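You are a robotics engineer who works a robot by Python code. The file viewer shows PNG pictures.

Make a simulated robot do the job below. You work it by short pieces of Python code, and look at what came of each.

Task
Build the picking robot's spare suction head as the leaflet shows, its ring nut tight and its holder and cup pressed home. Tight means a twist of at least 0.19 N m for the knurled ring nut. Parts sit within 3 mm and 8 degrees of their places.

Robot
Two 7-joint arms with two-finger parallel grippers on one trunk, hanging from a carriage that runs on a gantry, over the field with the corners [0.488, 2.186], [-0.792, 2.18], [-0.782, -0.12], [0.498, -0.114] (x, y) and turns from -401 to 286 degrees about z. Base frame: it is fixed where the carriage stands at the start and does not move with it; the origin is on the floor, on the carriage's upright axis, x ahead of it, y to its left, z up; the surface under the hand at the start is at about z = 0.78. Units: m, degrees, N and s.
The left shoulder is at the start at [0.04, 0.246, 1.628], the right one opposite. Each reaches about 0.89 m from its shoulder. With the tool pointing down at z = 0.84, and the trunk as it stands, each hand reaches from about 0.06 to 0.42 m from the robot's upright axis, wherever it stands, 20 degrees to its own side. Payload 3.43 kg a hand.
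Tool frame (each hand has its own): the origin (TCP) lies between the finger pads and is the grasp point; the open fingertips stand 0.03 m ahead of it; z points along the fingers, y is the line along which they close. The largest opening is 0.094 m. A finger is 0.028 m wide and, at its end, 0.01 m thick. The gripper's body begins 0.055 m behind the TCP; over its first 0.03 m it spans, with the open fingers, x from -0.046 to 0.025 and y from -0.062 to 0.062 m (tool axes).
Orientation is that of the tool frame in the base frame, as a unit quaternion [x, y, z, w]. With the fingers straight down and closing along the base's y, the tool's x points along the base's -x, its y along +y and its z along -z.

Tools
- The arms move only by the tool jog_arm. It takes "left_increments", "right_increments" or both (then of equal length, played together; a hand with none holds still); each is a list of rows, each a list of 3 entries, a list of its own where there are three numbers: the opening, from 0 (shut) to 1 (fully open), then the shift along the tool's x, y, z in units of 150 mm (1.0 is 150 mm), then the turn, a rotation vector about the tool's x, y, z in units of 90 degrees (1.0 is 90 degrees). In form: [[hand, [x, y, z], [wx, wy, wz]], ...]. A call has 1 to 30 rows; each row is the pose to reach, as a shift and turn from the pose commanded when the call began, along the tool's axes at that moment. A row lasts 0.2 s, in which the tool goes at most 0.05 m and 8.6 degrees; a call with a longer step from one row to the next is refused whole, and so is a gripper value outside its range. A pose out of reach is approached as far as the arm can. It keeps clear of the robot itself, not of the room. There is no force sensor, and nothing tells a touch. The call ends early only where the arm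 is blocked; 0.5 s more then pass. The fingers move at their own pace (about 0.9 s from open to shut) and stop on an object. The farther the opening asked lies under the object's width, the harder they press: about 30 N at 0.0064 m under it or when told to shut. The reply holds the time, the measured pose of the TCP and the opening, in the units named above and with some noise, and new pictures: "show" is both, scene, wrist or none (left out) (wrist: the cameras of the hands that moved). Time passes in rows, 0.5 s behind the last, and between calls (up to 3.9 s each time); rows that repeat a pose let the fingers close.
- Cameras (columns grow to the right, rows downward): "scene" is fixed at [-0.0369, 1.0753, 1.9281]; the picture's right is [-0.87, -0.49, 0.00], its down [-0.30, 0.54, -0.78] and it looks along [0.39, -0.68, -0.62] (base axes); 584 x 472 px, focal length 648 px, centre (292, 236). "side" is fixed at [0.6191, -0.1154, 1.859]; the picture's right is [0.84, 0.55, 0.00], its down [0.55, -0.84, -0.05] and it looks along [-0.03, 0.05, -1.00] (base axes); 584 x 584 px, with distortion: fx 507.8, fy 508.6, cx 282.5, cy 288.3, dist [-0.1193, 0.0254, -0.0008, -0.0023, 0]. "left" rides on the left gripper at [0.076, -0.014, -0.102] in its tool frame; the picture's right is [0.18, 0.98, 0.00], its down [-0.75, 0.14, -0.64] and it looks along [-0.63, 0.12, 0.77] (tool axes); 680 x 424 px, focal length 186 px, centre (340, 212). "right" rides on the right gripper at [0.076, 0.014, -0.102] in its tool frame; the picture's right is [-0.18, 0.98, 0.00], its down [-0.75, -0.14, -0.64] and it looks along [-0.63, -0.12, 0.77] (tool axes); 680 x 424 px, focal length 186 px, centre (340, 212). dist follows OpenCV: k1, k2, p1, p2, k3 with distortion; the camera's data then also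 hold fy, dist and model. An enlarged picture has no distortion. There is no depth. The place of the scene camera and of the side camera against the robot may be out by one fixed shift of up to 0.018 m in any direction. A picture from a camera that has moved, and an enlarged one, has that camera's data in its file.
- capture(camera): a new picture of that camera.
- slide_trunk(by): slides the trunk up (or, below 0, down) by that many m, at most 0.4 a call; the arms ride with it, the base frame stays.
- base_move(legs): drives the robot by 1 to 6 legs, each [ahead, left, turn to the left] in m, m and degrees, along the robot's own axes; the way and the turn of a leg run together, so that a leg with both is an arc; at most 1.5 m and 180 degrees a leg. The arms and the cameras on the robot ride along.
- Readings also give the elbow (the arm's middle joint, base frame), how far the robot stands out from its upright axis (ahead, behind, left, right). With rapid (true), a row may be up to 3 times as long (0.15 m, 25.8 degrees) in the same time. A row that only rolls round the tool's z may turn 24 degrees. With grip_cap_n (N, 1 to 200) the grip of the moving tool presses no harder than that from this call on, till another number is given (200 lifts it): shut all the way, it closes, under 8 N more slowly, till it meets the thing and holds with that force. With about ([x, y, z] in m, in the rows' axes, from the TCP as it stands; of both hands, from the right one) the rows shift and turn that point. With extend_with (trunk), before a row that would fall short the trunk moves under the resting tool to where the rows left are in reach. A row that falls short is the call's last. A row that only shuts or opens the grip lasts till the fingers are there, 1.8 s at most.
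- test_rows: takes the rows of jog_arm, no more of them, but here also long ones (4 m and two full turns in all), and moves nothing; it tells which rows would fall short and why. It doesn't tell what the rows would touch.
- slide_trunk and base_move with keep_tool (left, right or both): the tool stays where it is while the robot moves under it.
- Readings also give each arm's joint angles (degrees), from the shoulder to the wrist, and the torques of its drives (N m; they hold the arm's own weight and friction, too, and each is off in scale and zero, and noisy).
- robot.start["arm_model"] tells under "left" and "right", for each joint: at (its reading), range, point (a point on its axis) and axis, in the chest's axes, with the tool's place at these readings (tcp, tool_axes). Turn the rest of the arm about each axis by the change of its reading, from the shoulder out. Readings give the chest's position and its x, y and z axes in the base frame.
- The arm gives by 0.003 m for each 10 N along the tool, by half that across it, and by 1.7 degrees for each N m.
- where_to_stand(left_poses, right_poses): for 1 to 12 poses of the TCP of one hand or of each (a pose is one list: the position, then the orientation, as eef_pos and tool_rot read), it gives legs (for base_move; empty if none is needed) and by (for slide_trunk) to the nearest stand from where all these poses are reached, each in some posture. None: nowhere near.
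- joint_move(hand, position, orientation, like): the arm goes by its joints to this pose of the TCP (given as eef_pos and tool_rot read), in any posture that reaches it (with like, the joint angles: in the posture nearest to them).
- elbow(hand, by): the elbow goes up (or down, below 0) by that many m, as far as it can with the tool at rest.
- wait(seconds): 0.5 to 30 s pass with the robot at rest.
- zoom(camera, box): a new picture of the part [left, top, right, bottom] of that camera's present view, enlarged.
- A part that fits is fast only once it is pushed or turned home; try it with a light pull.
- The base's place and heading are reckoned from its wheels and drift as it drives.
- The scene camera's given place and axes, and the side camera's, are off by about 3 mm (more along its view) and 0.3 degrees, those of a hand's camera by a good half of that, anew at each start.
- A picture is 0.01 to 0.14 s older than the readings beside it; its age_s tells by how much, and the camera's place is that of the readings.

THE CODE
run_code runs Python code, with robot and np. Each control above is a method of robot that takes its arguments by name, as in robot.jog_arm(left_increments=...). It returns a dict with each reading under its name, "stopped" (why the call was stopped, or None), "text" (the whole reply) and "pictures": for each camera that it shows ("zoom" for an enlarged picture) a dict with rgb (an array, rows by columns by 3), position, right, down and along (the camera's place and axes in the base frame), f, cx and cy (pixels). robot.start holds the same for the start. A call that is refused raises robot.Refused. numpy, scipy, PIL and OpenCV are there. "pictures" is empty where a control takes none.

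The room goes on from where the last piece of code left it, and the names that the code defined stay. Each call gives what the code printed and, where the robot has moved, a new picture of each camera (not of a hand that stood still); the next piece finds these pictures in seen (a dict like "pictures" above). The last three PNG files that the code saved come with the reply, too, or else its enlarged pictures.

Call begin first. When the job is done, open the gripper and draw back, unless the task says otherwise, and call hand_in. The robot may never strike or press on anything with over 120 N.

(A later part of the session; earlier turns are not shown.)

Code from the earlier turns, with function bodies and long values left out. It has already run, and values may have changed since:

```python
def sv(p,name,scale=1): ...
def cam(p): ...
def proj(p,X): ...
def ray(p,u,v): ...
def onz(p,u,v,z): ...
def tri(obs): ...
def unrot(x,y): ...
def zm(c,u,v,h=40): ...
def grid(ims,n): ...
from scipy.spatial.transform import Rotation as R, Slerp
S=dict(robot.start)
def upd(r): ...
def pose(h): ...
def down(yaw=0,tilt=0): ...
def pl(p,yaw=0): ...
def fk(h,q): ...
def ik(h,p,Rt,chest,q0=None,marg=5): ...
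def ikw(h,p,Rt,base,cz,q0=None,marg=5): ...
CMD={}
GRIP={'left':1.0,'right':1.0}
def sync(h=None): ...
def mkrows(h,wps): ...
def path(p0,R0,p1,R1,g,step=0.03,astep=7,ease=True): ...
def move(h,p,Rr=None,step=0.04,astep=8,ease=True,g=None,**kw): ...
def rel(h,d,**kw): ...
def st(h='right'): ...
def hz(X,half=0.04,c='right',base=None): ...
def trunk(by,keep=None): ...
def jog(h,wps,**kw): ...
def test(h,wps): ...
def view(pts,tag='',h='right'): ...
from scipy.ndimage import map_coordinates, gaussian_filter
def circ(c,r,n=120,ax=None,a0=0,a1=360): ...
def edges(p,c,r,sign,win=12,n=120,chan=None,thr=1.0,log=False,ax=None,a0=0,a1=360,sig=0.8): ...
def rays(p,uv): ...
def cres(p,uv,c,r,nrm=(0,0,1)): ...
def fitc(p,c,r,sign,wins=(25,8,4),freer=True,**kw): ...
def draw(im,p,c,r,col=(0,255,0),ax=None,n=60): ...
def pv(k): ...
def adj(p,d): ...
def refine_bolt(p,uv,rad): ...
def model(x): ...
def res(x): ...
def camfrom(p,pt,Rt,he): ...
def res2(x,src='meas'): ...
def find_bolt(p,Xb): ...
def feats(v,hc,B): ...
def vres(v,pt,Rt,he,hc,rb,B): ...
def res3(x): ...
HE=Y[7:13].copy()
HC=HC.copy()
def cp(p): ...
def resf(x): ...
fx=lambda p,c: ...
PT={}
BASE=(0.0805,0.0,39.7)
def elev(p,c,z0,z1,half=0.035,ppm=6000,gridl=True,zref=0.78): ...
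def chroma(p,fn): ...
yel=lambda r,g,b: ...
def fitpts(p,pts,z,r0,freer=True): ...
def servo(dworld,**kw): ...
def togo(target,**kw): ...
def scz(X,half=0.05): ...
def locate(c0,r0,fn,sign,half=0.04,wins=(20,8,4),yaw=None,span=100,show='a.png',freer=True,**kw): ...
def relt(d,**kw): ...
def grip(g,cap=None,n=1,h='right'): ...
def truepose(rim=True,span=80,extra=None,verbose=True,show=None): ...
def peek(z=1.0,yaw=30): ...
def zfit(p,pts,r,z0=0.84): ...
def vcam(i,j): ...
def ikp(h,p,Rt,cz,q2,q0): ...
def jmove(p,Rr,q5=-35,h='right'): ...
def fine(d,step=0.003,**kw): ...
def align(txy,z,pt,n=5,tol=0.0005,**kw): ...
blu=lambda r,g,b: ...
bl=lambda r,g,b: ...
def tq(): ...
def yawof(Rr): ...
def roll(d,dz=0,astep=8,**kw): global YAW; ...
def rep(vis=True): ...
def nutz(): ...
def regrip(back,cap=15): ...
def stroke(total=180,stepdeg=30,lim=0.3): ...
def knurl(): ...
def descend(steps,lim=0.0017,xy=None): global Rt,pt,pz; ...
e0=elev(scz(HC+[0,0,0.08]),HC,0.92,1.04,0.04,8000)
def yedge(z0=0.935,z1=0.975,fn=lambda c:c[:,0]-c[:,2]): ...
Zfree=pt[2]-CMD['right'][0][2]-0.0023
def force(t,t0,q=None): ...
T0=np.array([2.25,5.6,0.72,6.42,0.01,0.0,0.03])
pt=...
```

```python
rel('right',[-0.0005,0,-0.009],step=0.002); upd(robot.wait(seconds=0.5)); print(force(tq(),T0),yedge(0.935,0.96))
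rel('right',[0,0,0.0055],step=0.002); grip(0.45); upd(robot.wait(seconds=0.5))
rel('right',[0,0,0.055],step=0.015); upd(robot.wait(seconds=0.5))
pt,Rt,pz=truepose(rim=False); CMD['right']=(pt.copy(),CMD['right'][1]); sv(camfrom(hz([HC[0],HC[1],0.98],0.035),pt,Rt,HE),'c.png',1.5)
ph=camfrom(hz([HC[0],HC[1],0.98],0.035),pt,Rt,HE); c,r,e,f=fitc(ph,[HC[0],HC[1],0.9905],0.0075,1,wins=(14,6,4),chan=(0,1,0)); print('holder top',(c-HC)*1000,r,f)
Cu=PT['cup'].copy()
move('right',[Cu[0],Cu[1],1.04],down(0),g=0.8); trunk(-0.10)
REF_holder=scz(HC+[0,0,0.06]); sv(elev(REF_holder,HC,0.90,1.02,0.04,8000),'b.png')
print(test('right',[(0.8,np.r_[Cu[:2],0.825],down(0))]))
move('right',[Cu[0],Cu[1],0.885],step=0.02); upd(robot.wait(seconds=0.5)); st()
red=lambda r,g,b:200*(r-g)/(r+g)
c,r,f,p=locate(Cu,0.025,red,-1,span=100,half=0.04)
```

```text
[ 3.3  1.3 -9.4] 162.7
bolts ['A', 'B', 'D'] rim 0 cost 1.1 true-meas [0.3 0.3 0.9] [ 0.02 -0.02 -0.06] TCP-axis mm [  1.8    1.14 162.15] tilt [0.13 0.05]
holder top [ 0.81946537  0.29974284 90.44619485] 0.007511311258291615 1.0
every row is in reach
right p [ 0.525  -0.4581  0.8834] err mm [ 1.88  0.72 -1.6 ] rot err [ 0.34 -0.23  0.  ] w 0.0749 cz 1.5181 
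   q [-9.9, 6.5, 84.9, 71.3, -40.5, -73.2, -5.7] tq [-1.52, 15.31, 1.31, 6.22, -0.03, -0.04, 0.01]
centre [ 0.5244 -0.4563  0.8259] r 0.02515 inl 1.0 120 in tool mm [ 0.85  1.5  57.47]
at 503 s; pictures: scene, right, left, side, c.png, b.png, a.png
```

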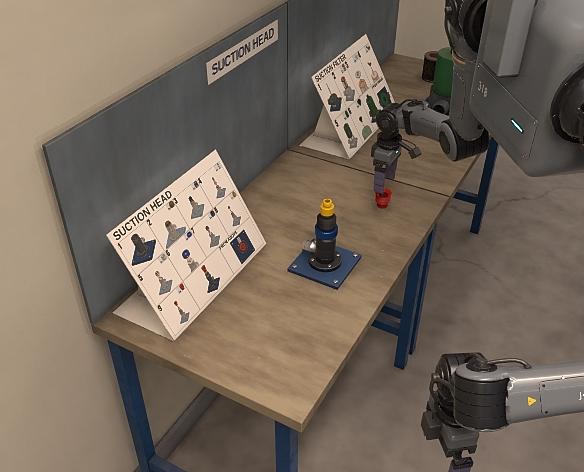

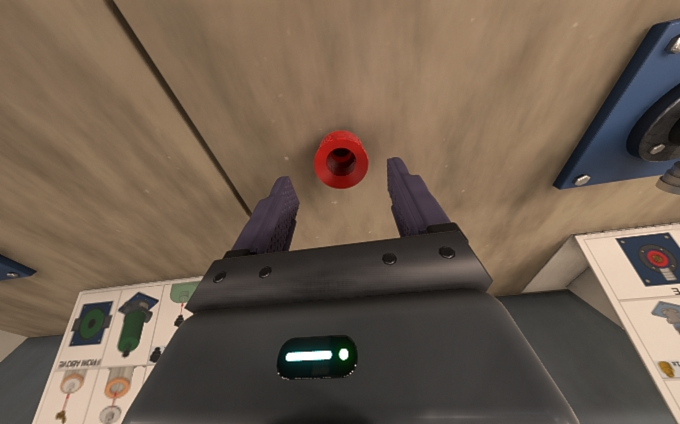

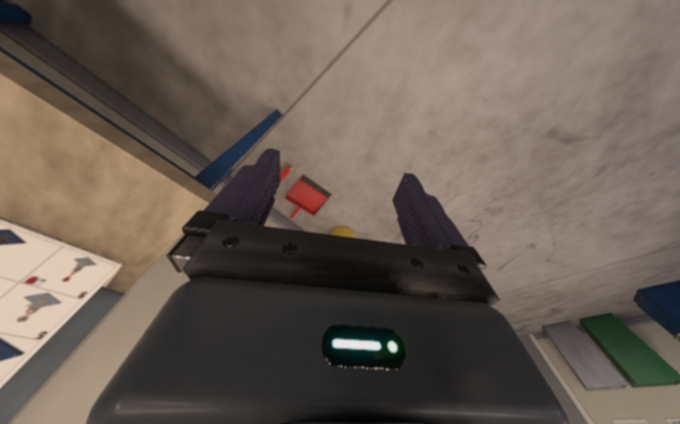

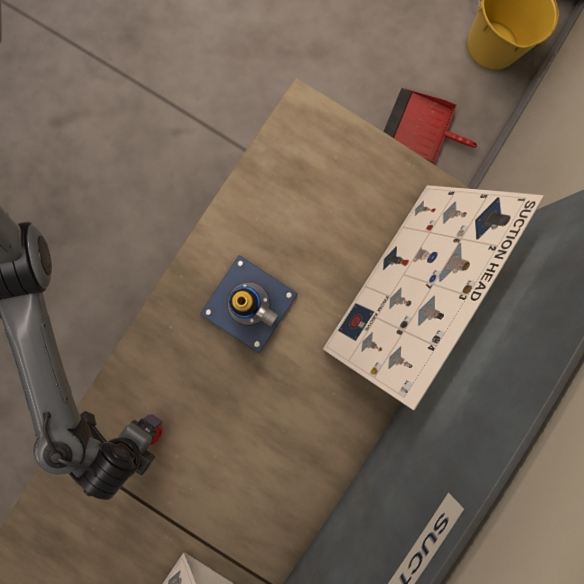

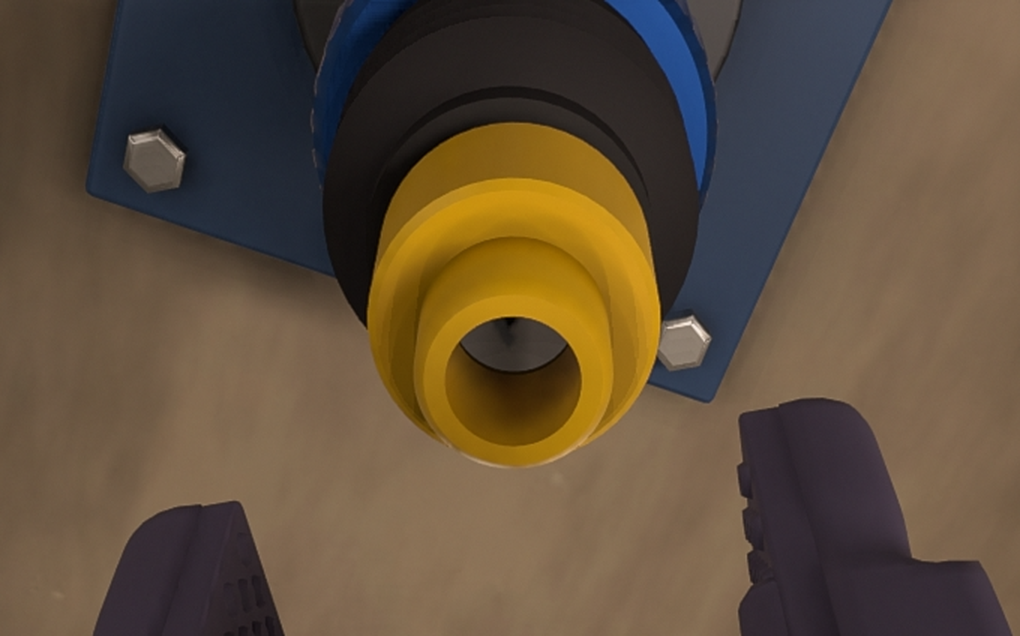

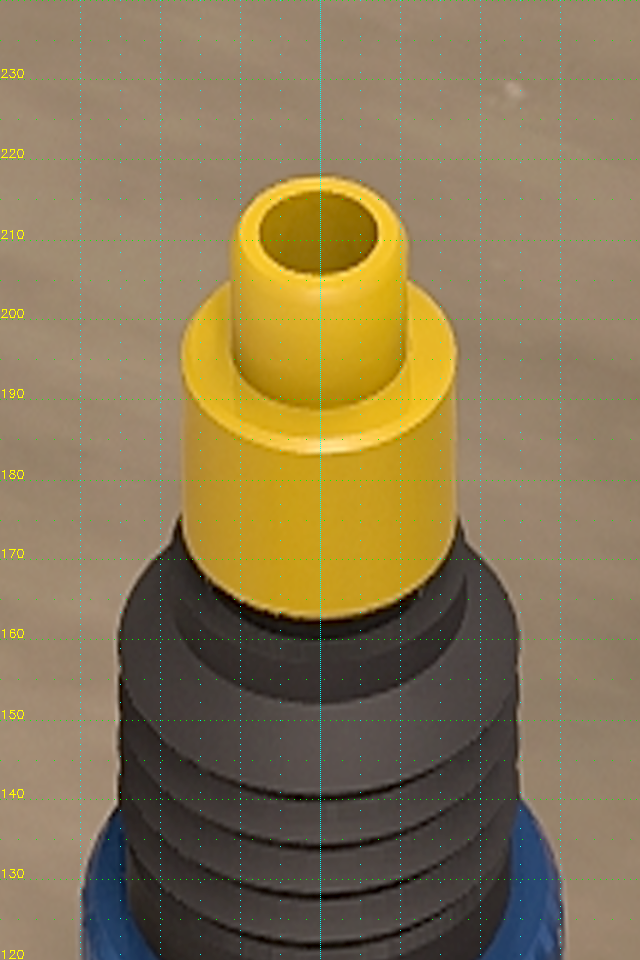

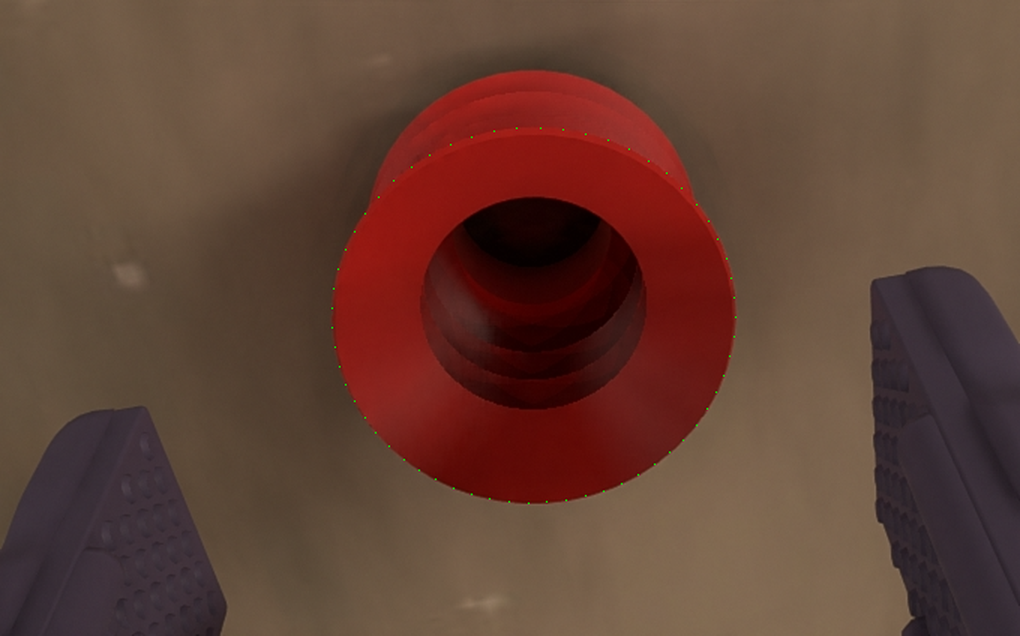

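```python
Cu=c.copy()
togo([c[0],c[1],0.862],step=0.012); upd(robot.wait(seconds=0.5))
c,r,f,p=locate(Cu,0.0251,red,-1,span=100,half=0.04,show=None)
assert f>0.7 and np.linalg.norm(c-Cu)<0.004
togo([c[0],c[1],0.830],step=0.008); upd(robot.wait(seconds=0.5)); st()
c,r,f,p=locate(c,0.0251,red,-1,span=100,half=0.045,show=None)
pt,Rt=pose('right'); t=Rt.inv().apply(c-pt)
assert f>0.7 and np.linalg.norm(t[:2])<0.004
if np.linalg.norm(t[:2])>0.0008: relt([0.8*t[0],0.8*t[1],0]); upd(robot.wait(seconds=0.5)); c,r,f,p=locate(c,0.0251,red,-1,span=100,half=0.045,show=None)
print(grip(0,20)); upd(robot.wait(seconds=0.7)); st()
c,r,f,p=locate(c,0.0251,red,-1,span=60,half=0.045)
sv(elev(scz(Cu),Cu,0.76,0.87,0.05,8000),'b.png')
```

```text
centre [ 0.5246 -0.4563  0.8259] r 0.02526 inl 1.0 120 in tool mm [-0.73  0.4  37.27]
right p [ 0.5238 -0.4566  0.831 ] err mm [ 0.43 -0.26  0.6 ] rot err [ 0.34 -0.23  0.  ] w 0.0749 cz 1.5181 
   q [-11.9, 10.3, 77.5, 58.4, -32.2, -62.3, -8.4] tq [-1.8, 15.99, 1.52, 5.7, -0.03, 0.0, 0.02]
centre [ 0.5263 -0.4562  0.8259] r 0.02549 inl 1.0 120 in tool mm [-2.46  0.34  5.07]
centre [ 0.525  -0.4568  0.8259] r 0.02525 inl 1.0 120 in tool mm [ 0.69 -0.35  4.76]
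0.0496
right p [ 0.5258 -0.4565  0.8309] err mm [ 0.46 -0.43  0.5 ] rot err [ 0.34 -0.23  0.  ] w 0.0492 cz 1.5181 
   q [-11.8, 10.5, 77.4, 58.5, -32.2, -62.5, -8.2] tq [-1.69, 16.84, 1.63, 5.65, 0.0, 0.05, 0.01]
centre [ 0.5253 -0.4568  0.8259] r 0.02519 inl 1.0 120 in tool mm [ 0.54 -0.37  4.96]
at 510 s; pictures: scene, right, side, a.png, b.png
```

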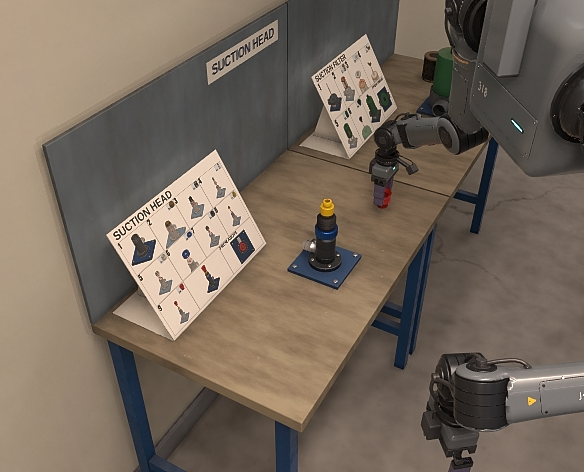

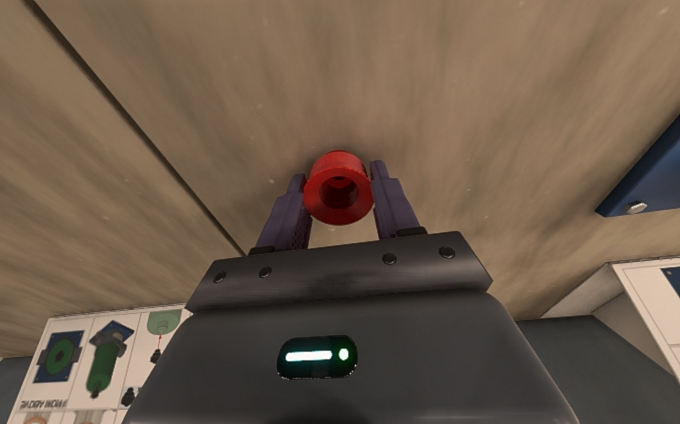

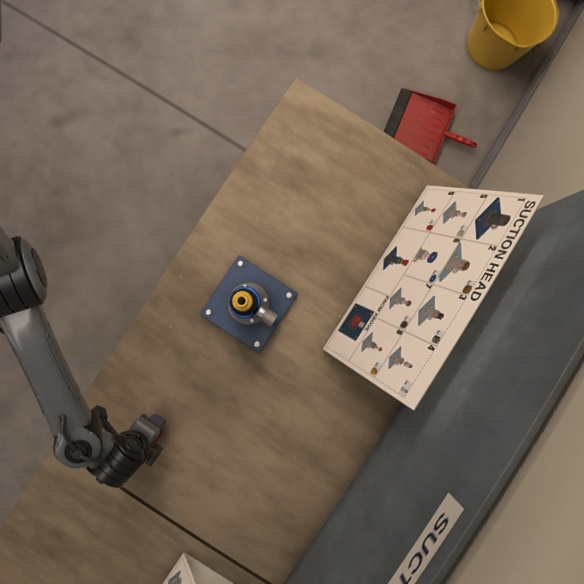

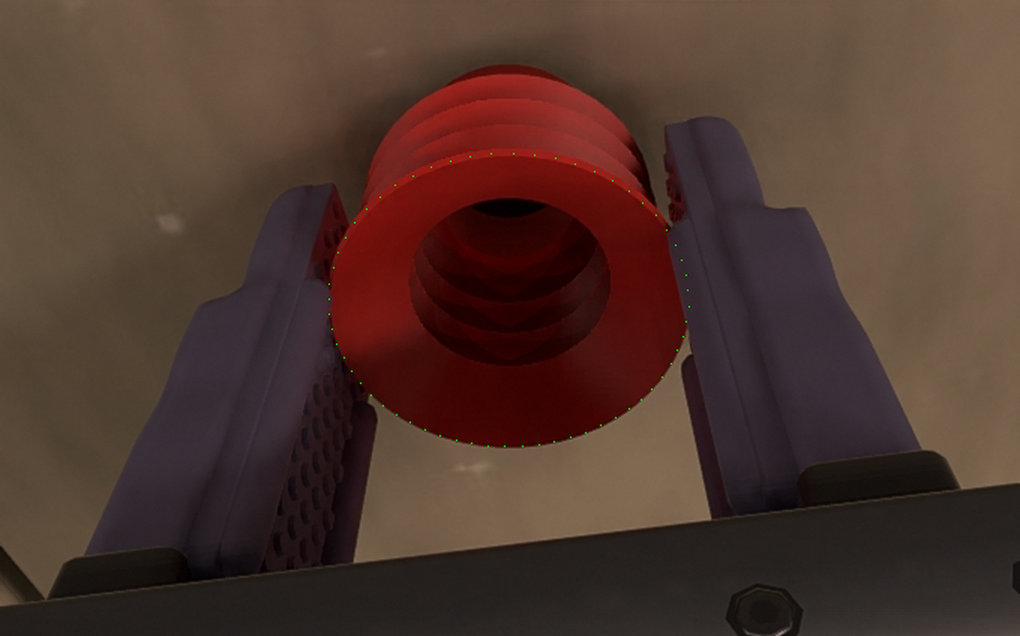

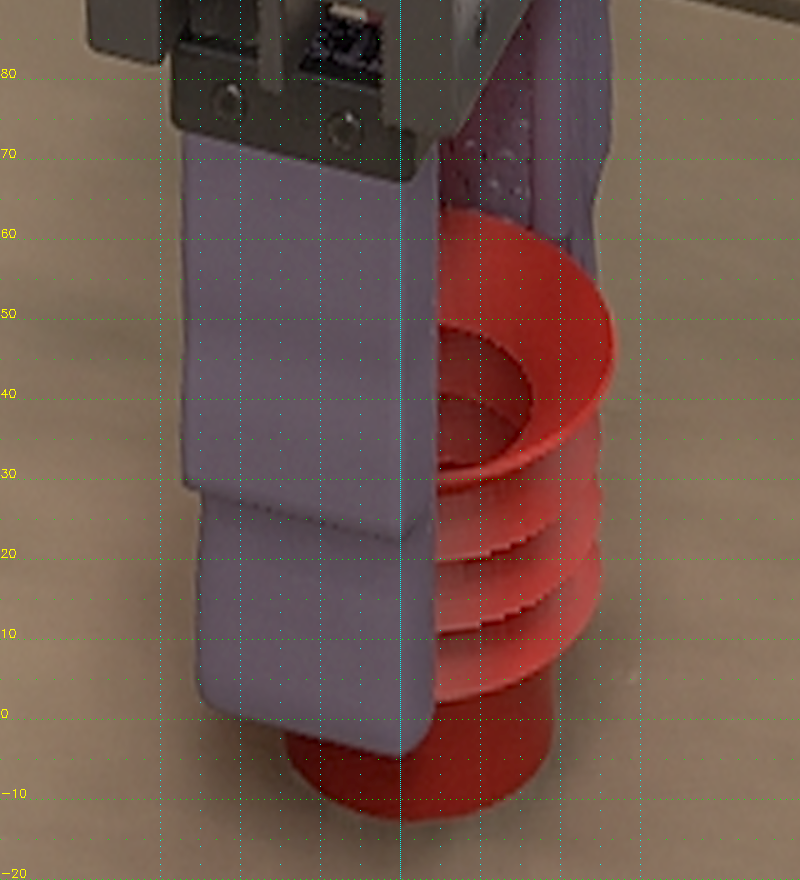

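```python
rel('right',[0,0,0.015],step=0.006); rel('right',[0,0,0.06],step=0.015); trunk(0.10)
move('right',[Cu[0],Cu[1],1.065],step=0.02); st()
move('right',[HC[0],HC[1],1.065],down(30),step=0.02); togo([HC[0],HC[1],1.052],step=0.006); upd(robot.wait(seconds=0.5)); st()
pt,Rt=pose('right'); c,r,f,p=locate(pt+Rt.apply([0.0005,-0.0004,0.005]),0.0252,red,-1,span=60,wins=(14,6,4),half=0.045)
pt,Rt,pz=truepose(rim=False)
sv(elev(scz(HC+[0,0,0.10]),HC,0.94,1.07,0.04,8000),'b.png')
```

```text
right p [ 0.5238 -0.4573  1.0644] err mm [-0.58 -1.05 -0.6 ] rot err [ 0.34 -0.11  0.  ] w 0.0492 cz 1.6178 
   q [0.8, 4.0, 99.8, 86.7, -53.3, -91.3, -6.5] tq [-0.68, 16.27, -0.15, 6.2, -0.07, -0.05, -0.01]
right p [ 0.5471 -0.1231  1.0533] err mm [ 0.05 -1.34  1.7 ] rot err [0.11 0.03 0.02] w 0.0492 cz 1.6181 
   q [-10.9, -8.7, 42.9, 102.9, -55.8, -88.4, 22.1] tq [2.98, 4.12, 0.02, 6.56, 0.01, -0.01, 0.03]
centre [ 0.5478 -0.1232  1.0483] r 0.02434 inl 1.0 120 in tool mm [-0.6  -0.42  5.  ]
bolts ['A', 'B', 'D'] rim 0 cost 0.6 true-meas [-0.3  0.4 -0.2] [ 0.04  0.03 -0.03] TCP-axis mm [ -1.11   1.09 153.03] tilt [-0.06  0.15]
at 523 s; pictures: scene, right, left, side, a.png, b.png
```

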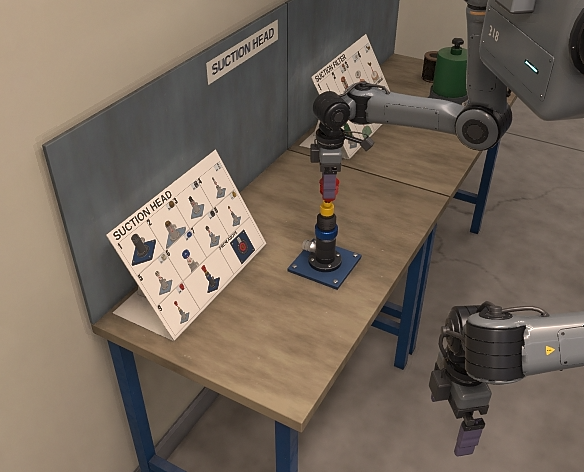

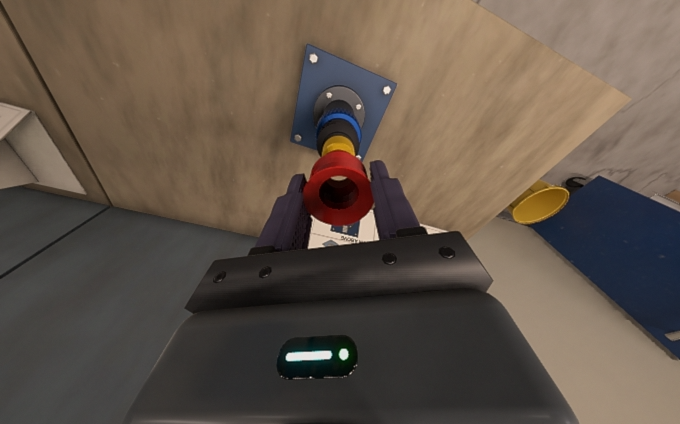

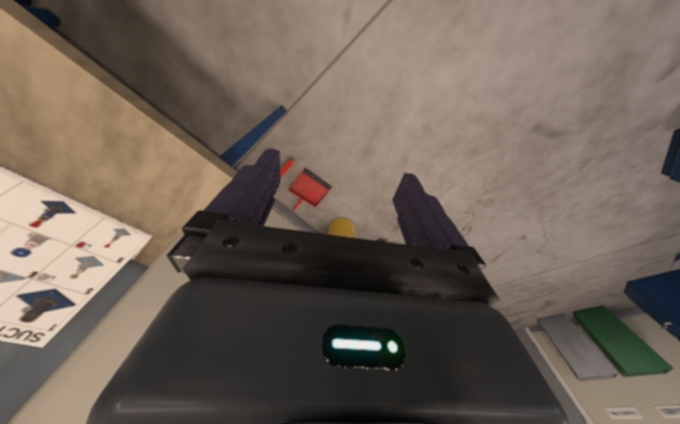

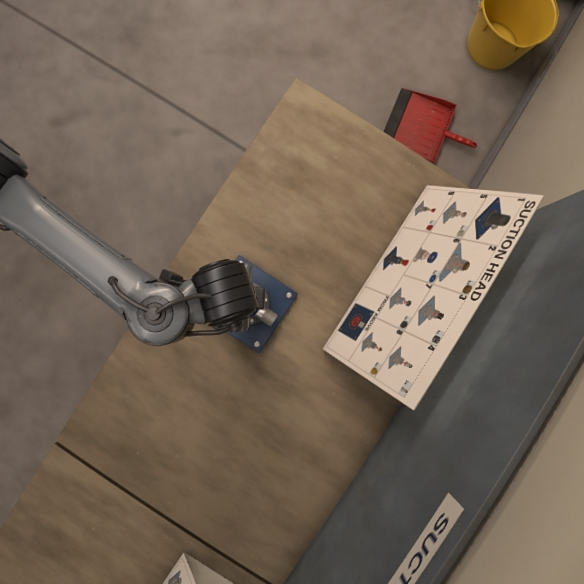

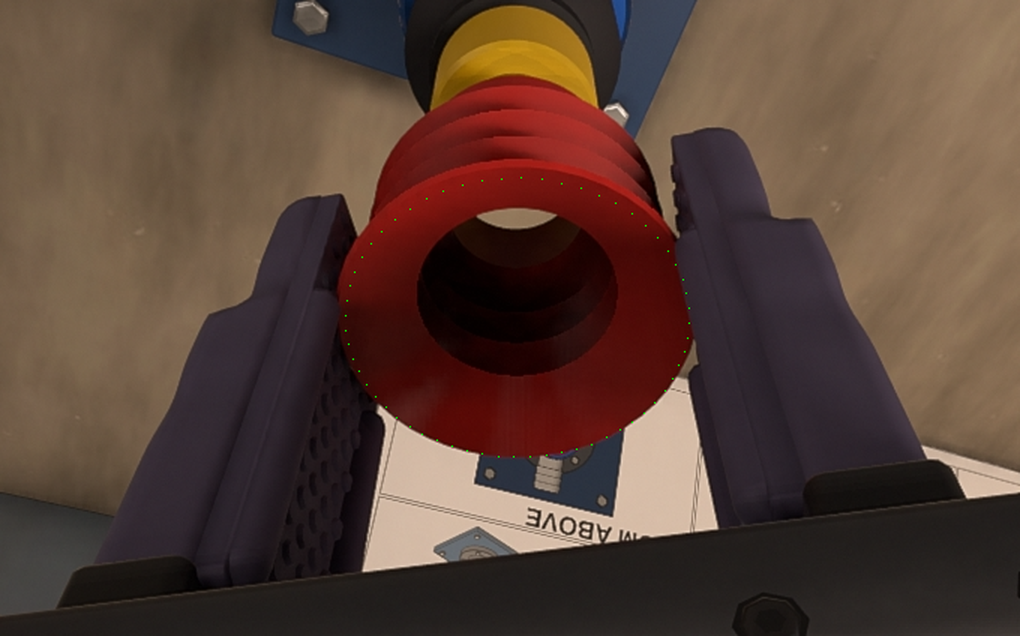

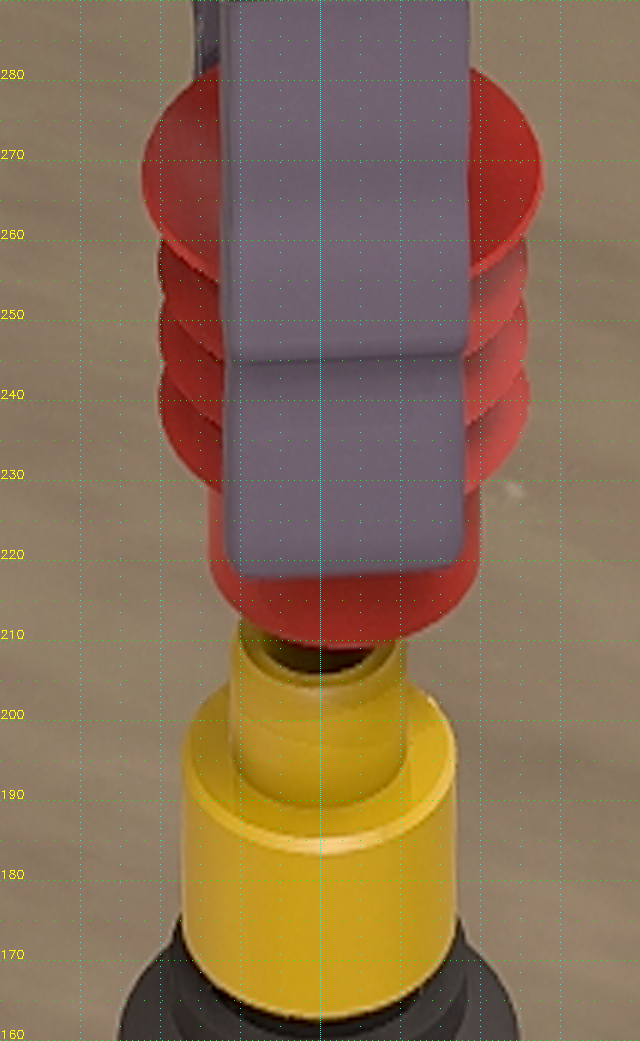

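```python
pt,Rt,pz=align([0.0023,0.0014],1.046,pt,rim=False,n=5,tol=0.0004); st()
sv(elev(scz(HC+[0,0,0.10]),HC,0.94,1.07,0.04,8000),'b.png'); sv(hz([HC[0],HC[1],1.01],0.04),'a.png',1.5)
```

```text
bolts ['A', 'B', 'D'] rim 0 cost 1.9 true-meas [-0.8  0.4  1.2] [ 0.02  0.05 -0.01] TCP-axis mm [  1.61   2.77 144.51] tilt [-0.08  0.13]
   true-cmd [-0.24  0.5   0.05]
bolts ['A', 'B', 'D'] rim 0 cost 0.9 true-meas [-0.7  0.7 -0. ] [ 0.05  0.05 -0.03] TCP-axis mm [  2.09   1.7  146.93] tilt [-0.08  0.16]
   true-cmd [-0.31  0.52  1.03]
right p [ 0.5507 -0.1228  1.047 ] err mm [ 0.37 -0.2   1.05] rot err [0.11 0.03 0.02] w 0.0492 cz 1.6181 
   q [-11.4, -7.1, 41.3, 101.4, -54.8, -87.0, 22.9] tq [2.58, 5.65, 0.0, 6.28, -0.03, 0.01, 0.02]
at 525 s; pictures: scene, right, side, b.png, a.png
```

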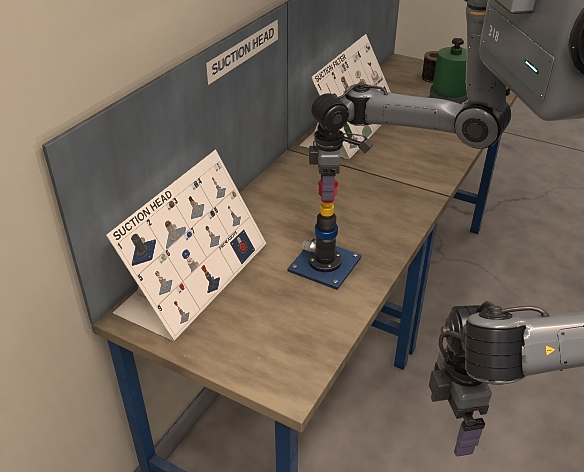

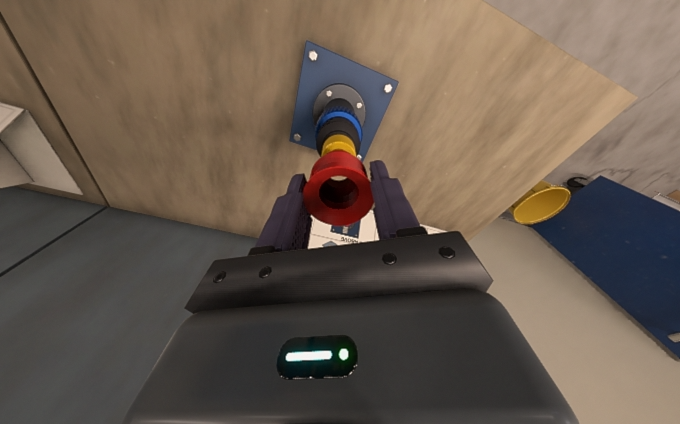

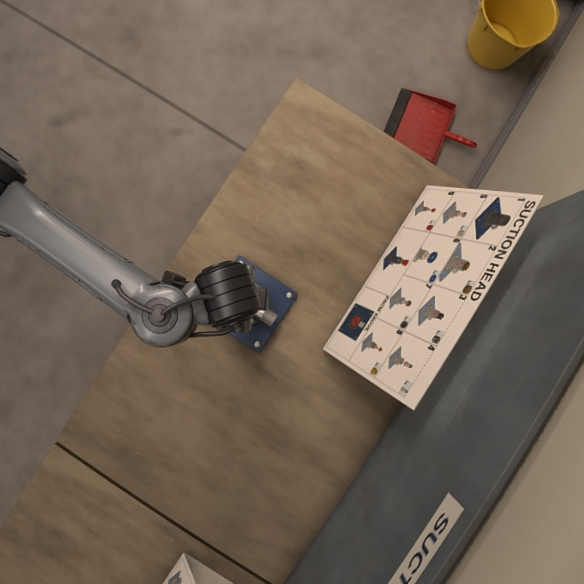

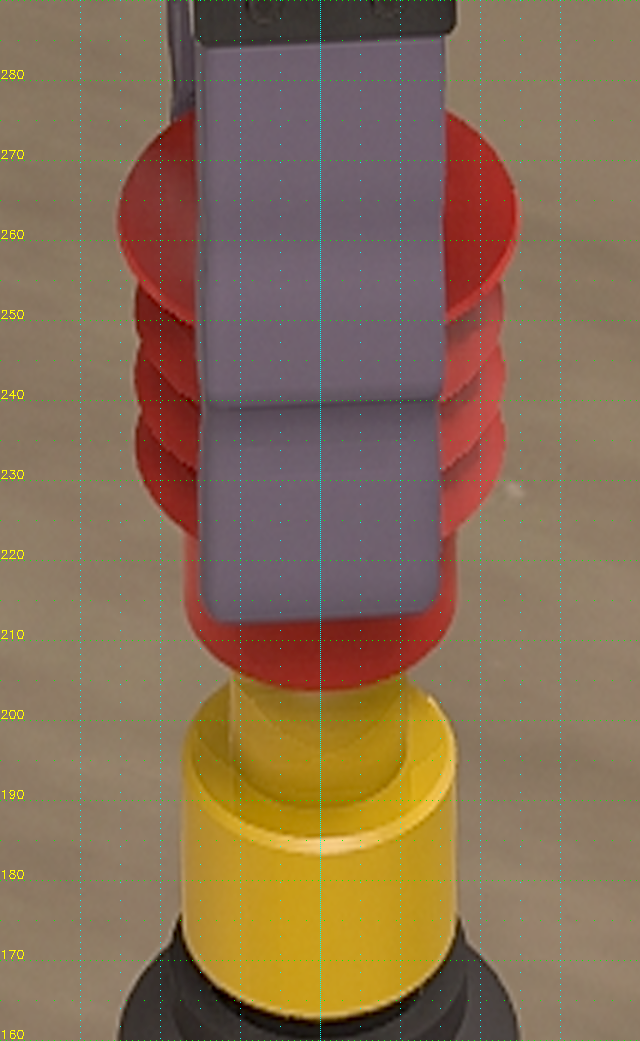

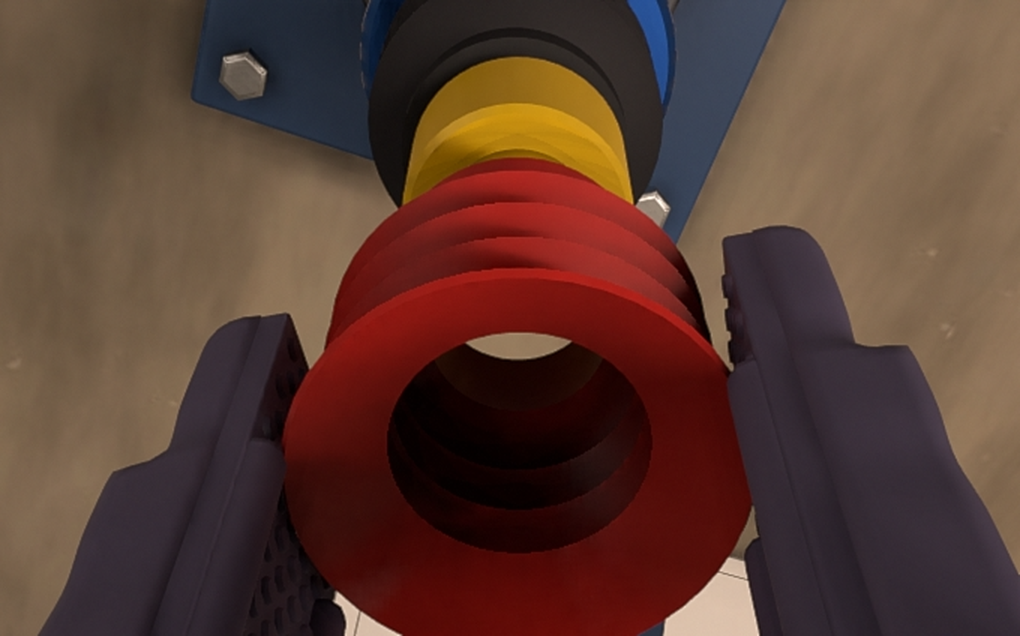

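```python
Zfree=pt[2]-CMD['right'][0][2]-0.0007
descend([0.002]*12,lim=0.0015,xy=np.array([0.0022,0.0014]))
sv(elev(scz(HC+[0,0,0.10]),HC,0.94,1.07,0.04,8000),'b.png'); sv(hz([HC[0],HC[1],1.0],0.04),'a.png',1.5)
```

```text
[2.2 0.9] 1.0451 lag 0.1 [2.82 4.88 0.07 6.47 0.   0.01 0.03] 0.0492
[3.7 0.9] 1.0426 lag -0.4 [2.74 5.17 0.1  6.28 0.03 0.   0.03] 0.0492
[3.1 0.9] 1.0412 lag 0.3 [2.72 4.77 0.28 6.38 0.02 0.04 0.04] 0.0492
[1.8 1. ] 1.0385 lag -0.5 [2.53 5.03 0.2  6.36 0.01 0.04 0.04] 0.0492
[1.9 1.3] 1.0362 lag -0.8 [ 2.75  5.69  0.35  6.51 -0.02 -0.01  0.02] 0.0492
[2.8 1.8] 1.0338 lag -1.2 [2.63 5.46 0.35 6.22 0.03 0.03 0.05] 0.0492
[1.8 1.5] 1.0328 lag -0.2 [2.78 5.05 0.36 6.38 0.01 0.03 0.01] 0.0492
[2.9 2.1] 1.0314 lag 0.4 [2.51 5.02 0.36 6.42 0.   0.08 0.02] 0.0492
[2.6 2.4] 1.0282 lag -0.8 [ 2.59  5.49  0.52  6.34 -0.01  0.04  0.02] 0.0492
[1.9 1.6] 1.0276 lag 0.6 [ 1.61  6.12  0.36  5.83  0.1  -0.21  0.07] 0.0492
[3.3 1.3] 1.0278 lag 2.8 [ 1.52  4.27  0.84  4.19  0.08  0.08 -0.03] 0.0492
at 538 s; pictures: scene, right, side, b.png, a.png
```

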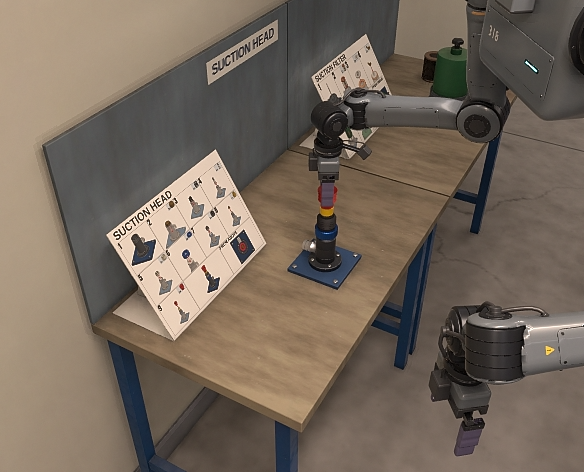

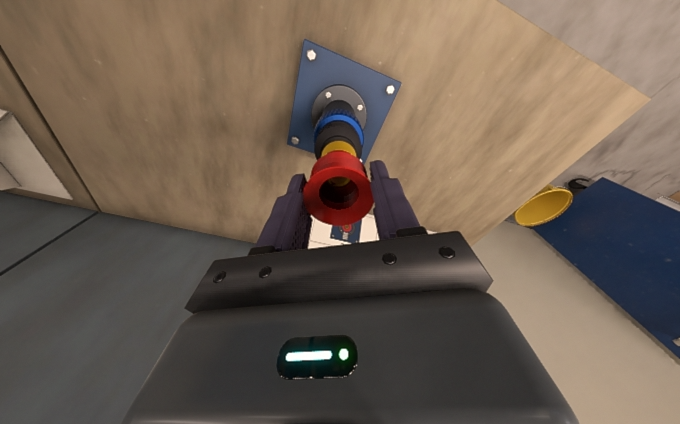

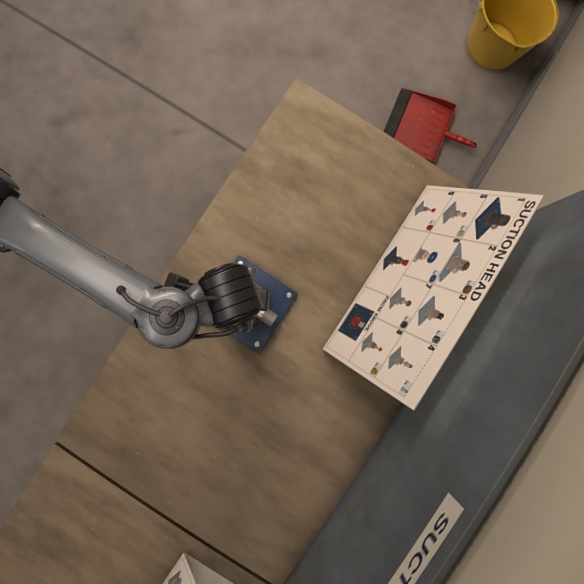

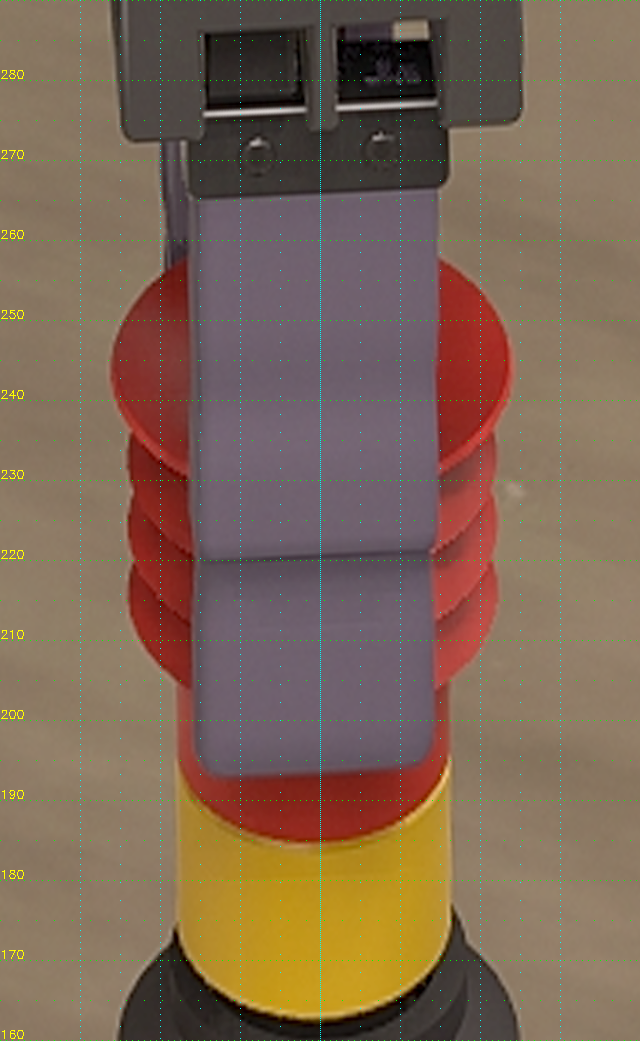

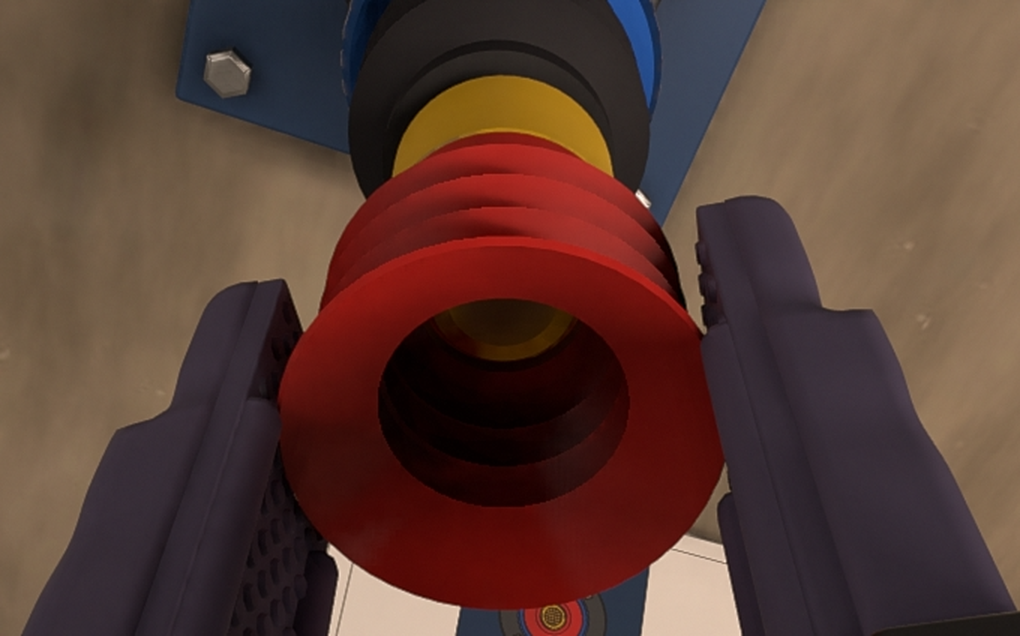

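```python
import inspect
st()
print(CMD['right'][0], Zfree)
```

```text
right p [ 0.551  -0.122   1.0278] err mm [1.91 0.88 3.85] rot err [0.38 0.34 0.02] w 0.0492 cz 1.6181 
   q [-13.3, -3.3, 37.0, 97.9, -51.8, -82.8, 24.6] tq [1.52, 4.27, 0.84, 4.19, 0.08, 0.08, -0.03]
[ 0.54909319 -0.12288114  1.02395236] 0.0003339481800660799
at 538 s; pictures: none, as the robot has not moved
```

```python
for i in range(3):
    rel('right',[-0.0004,0,-0.002],step=0.002); upd(robot.wait(seconds=0.5)); pt,Rt,pz=truepose(rim=False,verbose=False)
    lag=pt[2]-CMD['right'][0][2]-Zfree
    print(((pt-HC)[:2]*1000).round(1),round(pt[2],4),'lag',round(lag*1000,1),force(tq(),T0),S['right_grip_width'])
im=elev(scz(HC+[0,0,0.10]),HC,0.94,1.07,0.04,8000); sv(im,'a.png',1)
```

```text
[3.2 1.3] 1.0276 lag 5.3 [  2.2   1.2 -11.6] 0.0494
[3.  1.7] 1.0261 lag 5.8 [  2.7   1.7 -13.7] 0.0495
[2.7 1.2] 1.0248 lag 6.5 [  1.3   1.  -12.3] 0.0497
at 542 s; pictures: scene, right, side, a.png
```

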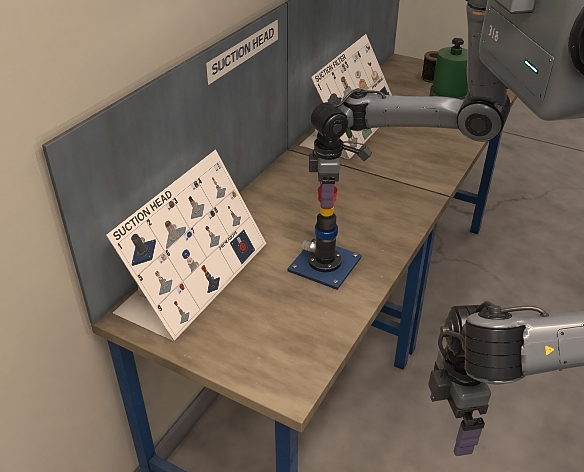

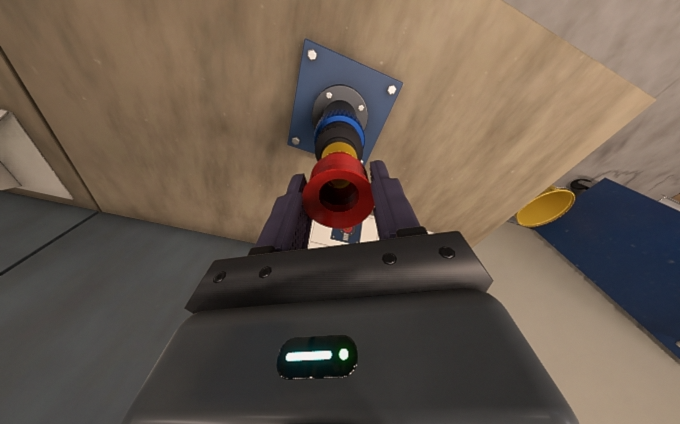

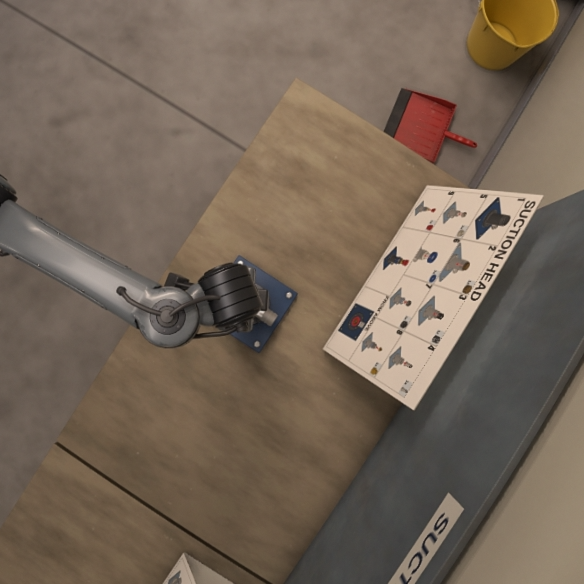

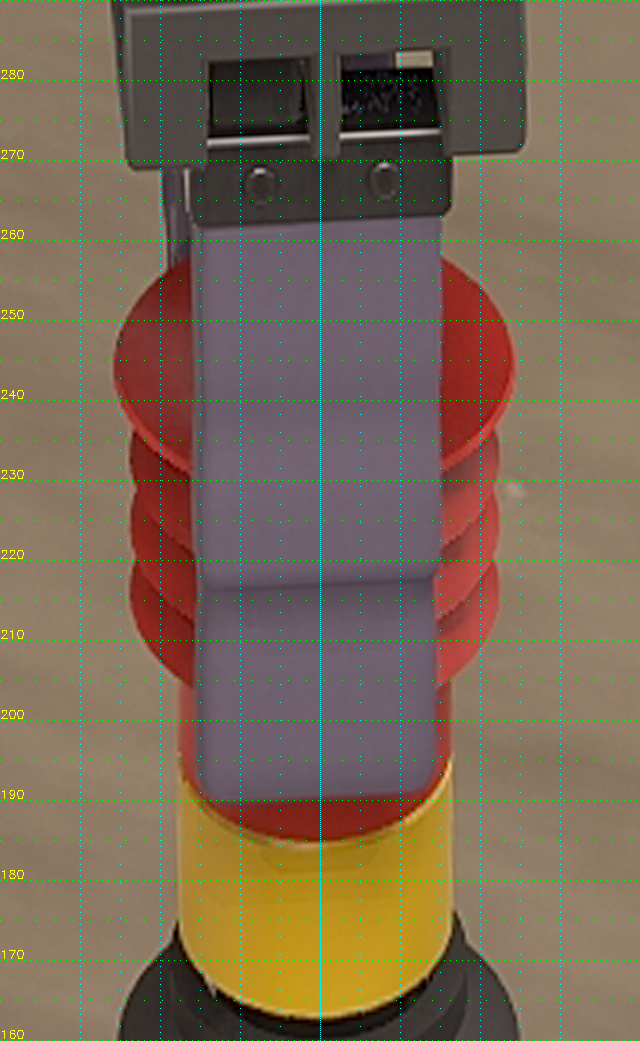

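```python
def look(fn=None):
    global pt,Rt,pz
    upd(robot.wait(seconds=0.5)); pt,Rt,pz=truepose(rim=False,verbose=False)
    lag=pt[2]-CMD['right'][0][2]-Zfree
    print(((pt-HC)[:2]*1000).round(1),round(pt[2],4),'lag',round(lag*1000,1),force(tq(),T0),S['right_grip_width'])
    return lag
ims=[]
for dz in (0.003,0.003,0.0015,0.0015,0.001):
    rel('right',[0.0003,0,dz],step=0.002); lag=look()
    if lag<-0.0025: break
im=elev(scz(HC+[0,0,0.10]),HC,0.94,1.07,0.04,8000); sv(im,'a.png',1)
```

```text
[2.1 0.7] 1.0246 lag 3.3 [-0.1  0.5 -4.3] 0.0497
[1.8 0.3] 1.0255 lag 1.2 [-0.   1.2  0.2] 0.0497
[1.7 0.9] 1.0258 lag 0.0 [-1.1  0.1  4.8] 0.0497
[2.1 1. ] 1.0259 lag -1.4 [0.1 0.2 4.6] 0.0497
[3.  1.5] 1.0289 lag 0.6 [ 0.3  0.5 -0.7] 0.0497
at 548 s; pictures: scene, right, side, a.png
```

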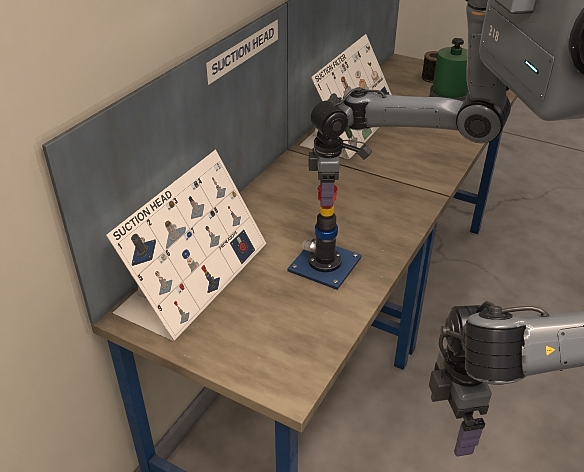

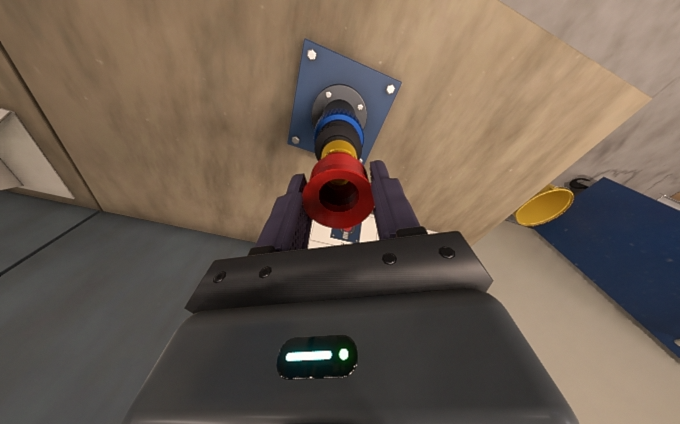

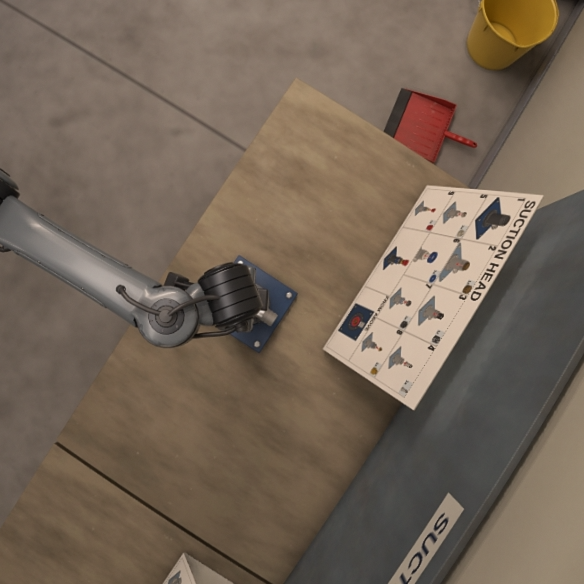

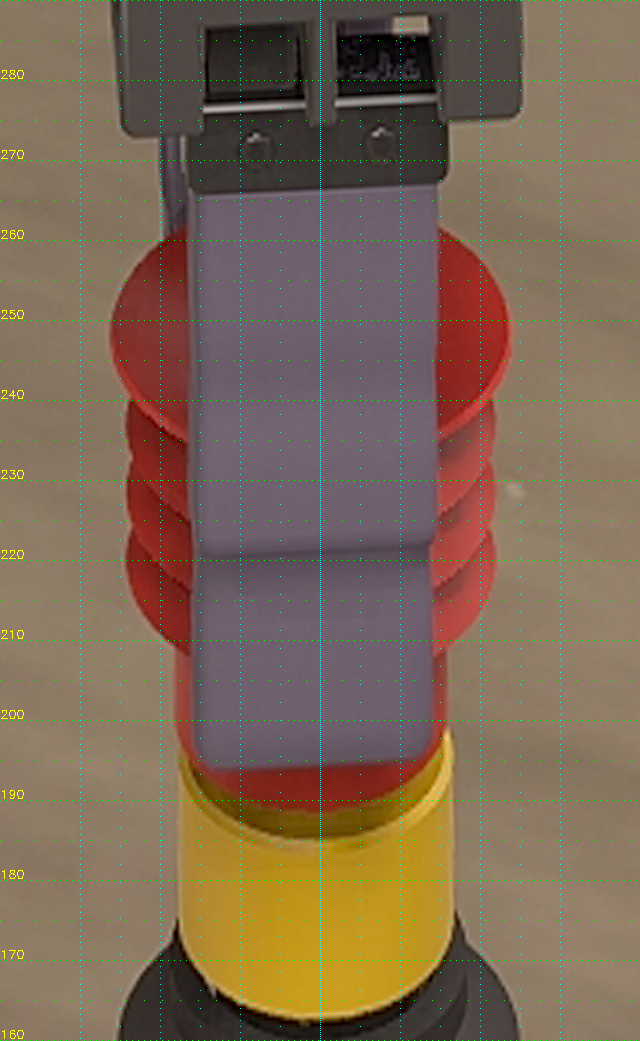

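```python
print(GRIP)
print(grip(0.0,cap=30,n=2))
for dz in (0.002,0.002,0.002,0.002,0.002,0.002):
    rel('right',[-0.0002,0,-dz],step=0.002); lag=look()
    if lag>0.008: break
im=elev(scz(HC+[0,0,0.10]),HC,0.94,1.07,0.04,8000); sv(im,'a.png',1)
```

```text
{'left': 1.0, 'right': 0}
0.049
[3.2 1.7] 1.0265 lag 0.3 [0.3 0.3 0.1] 0.049
[2.2 1. ] 1.0245 lag 0.2 [ 0.   0.3 -0.2] 0.049
[2.5 1.5] 1.0244 lag 2.1 [ 1.3  1.3 -5.2] 0.049
[2.7 1. ] 1.0244 lag 4.1 [  2.9   1.6 -11.9] 0.049
[2.6 1.4] 1.0243 lag 6.0 [  2.9   1.5 -12.2] 0.049
[3.1 1.3] 1.0243 lag 8.0 [  3.2   1.1 -17.3] 0.049
at 555 s; pictures: scene, right, side, a.png
```

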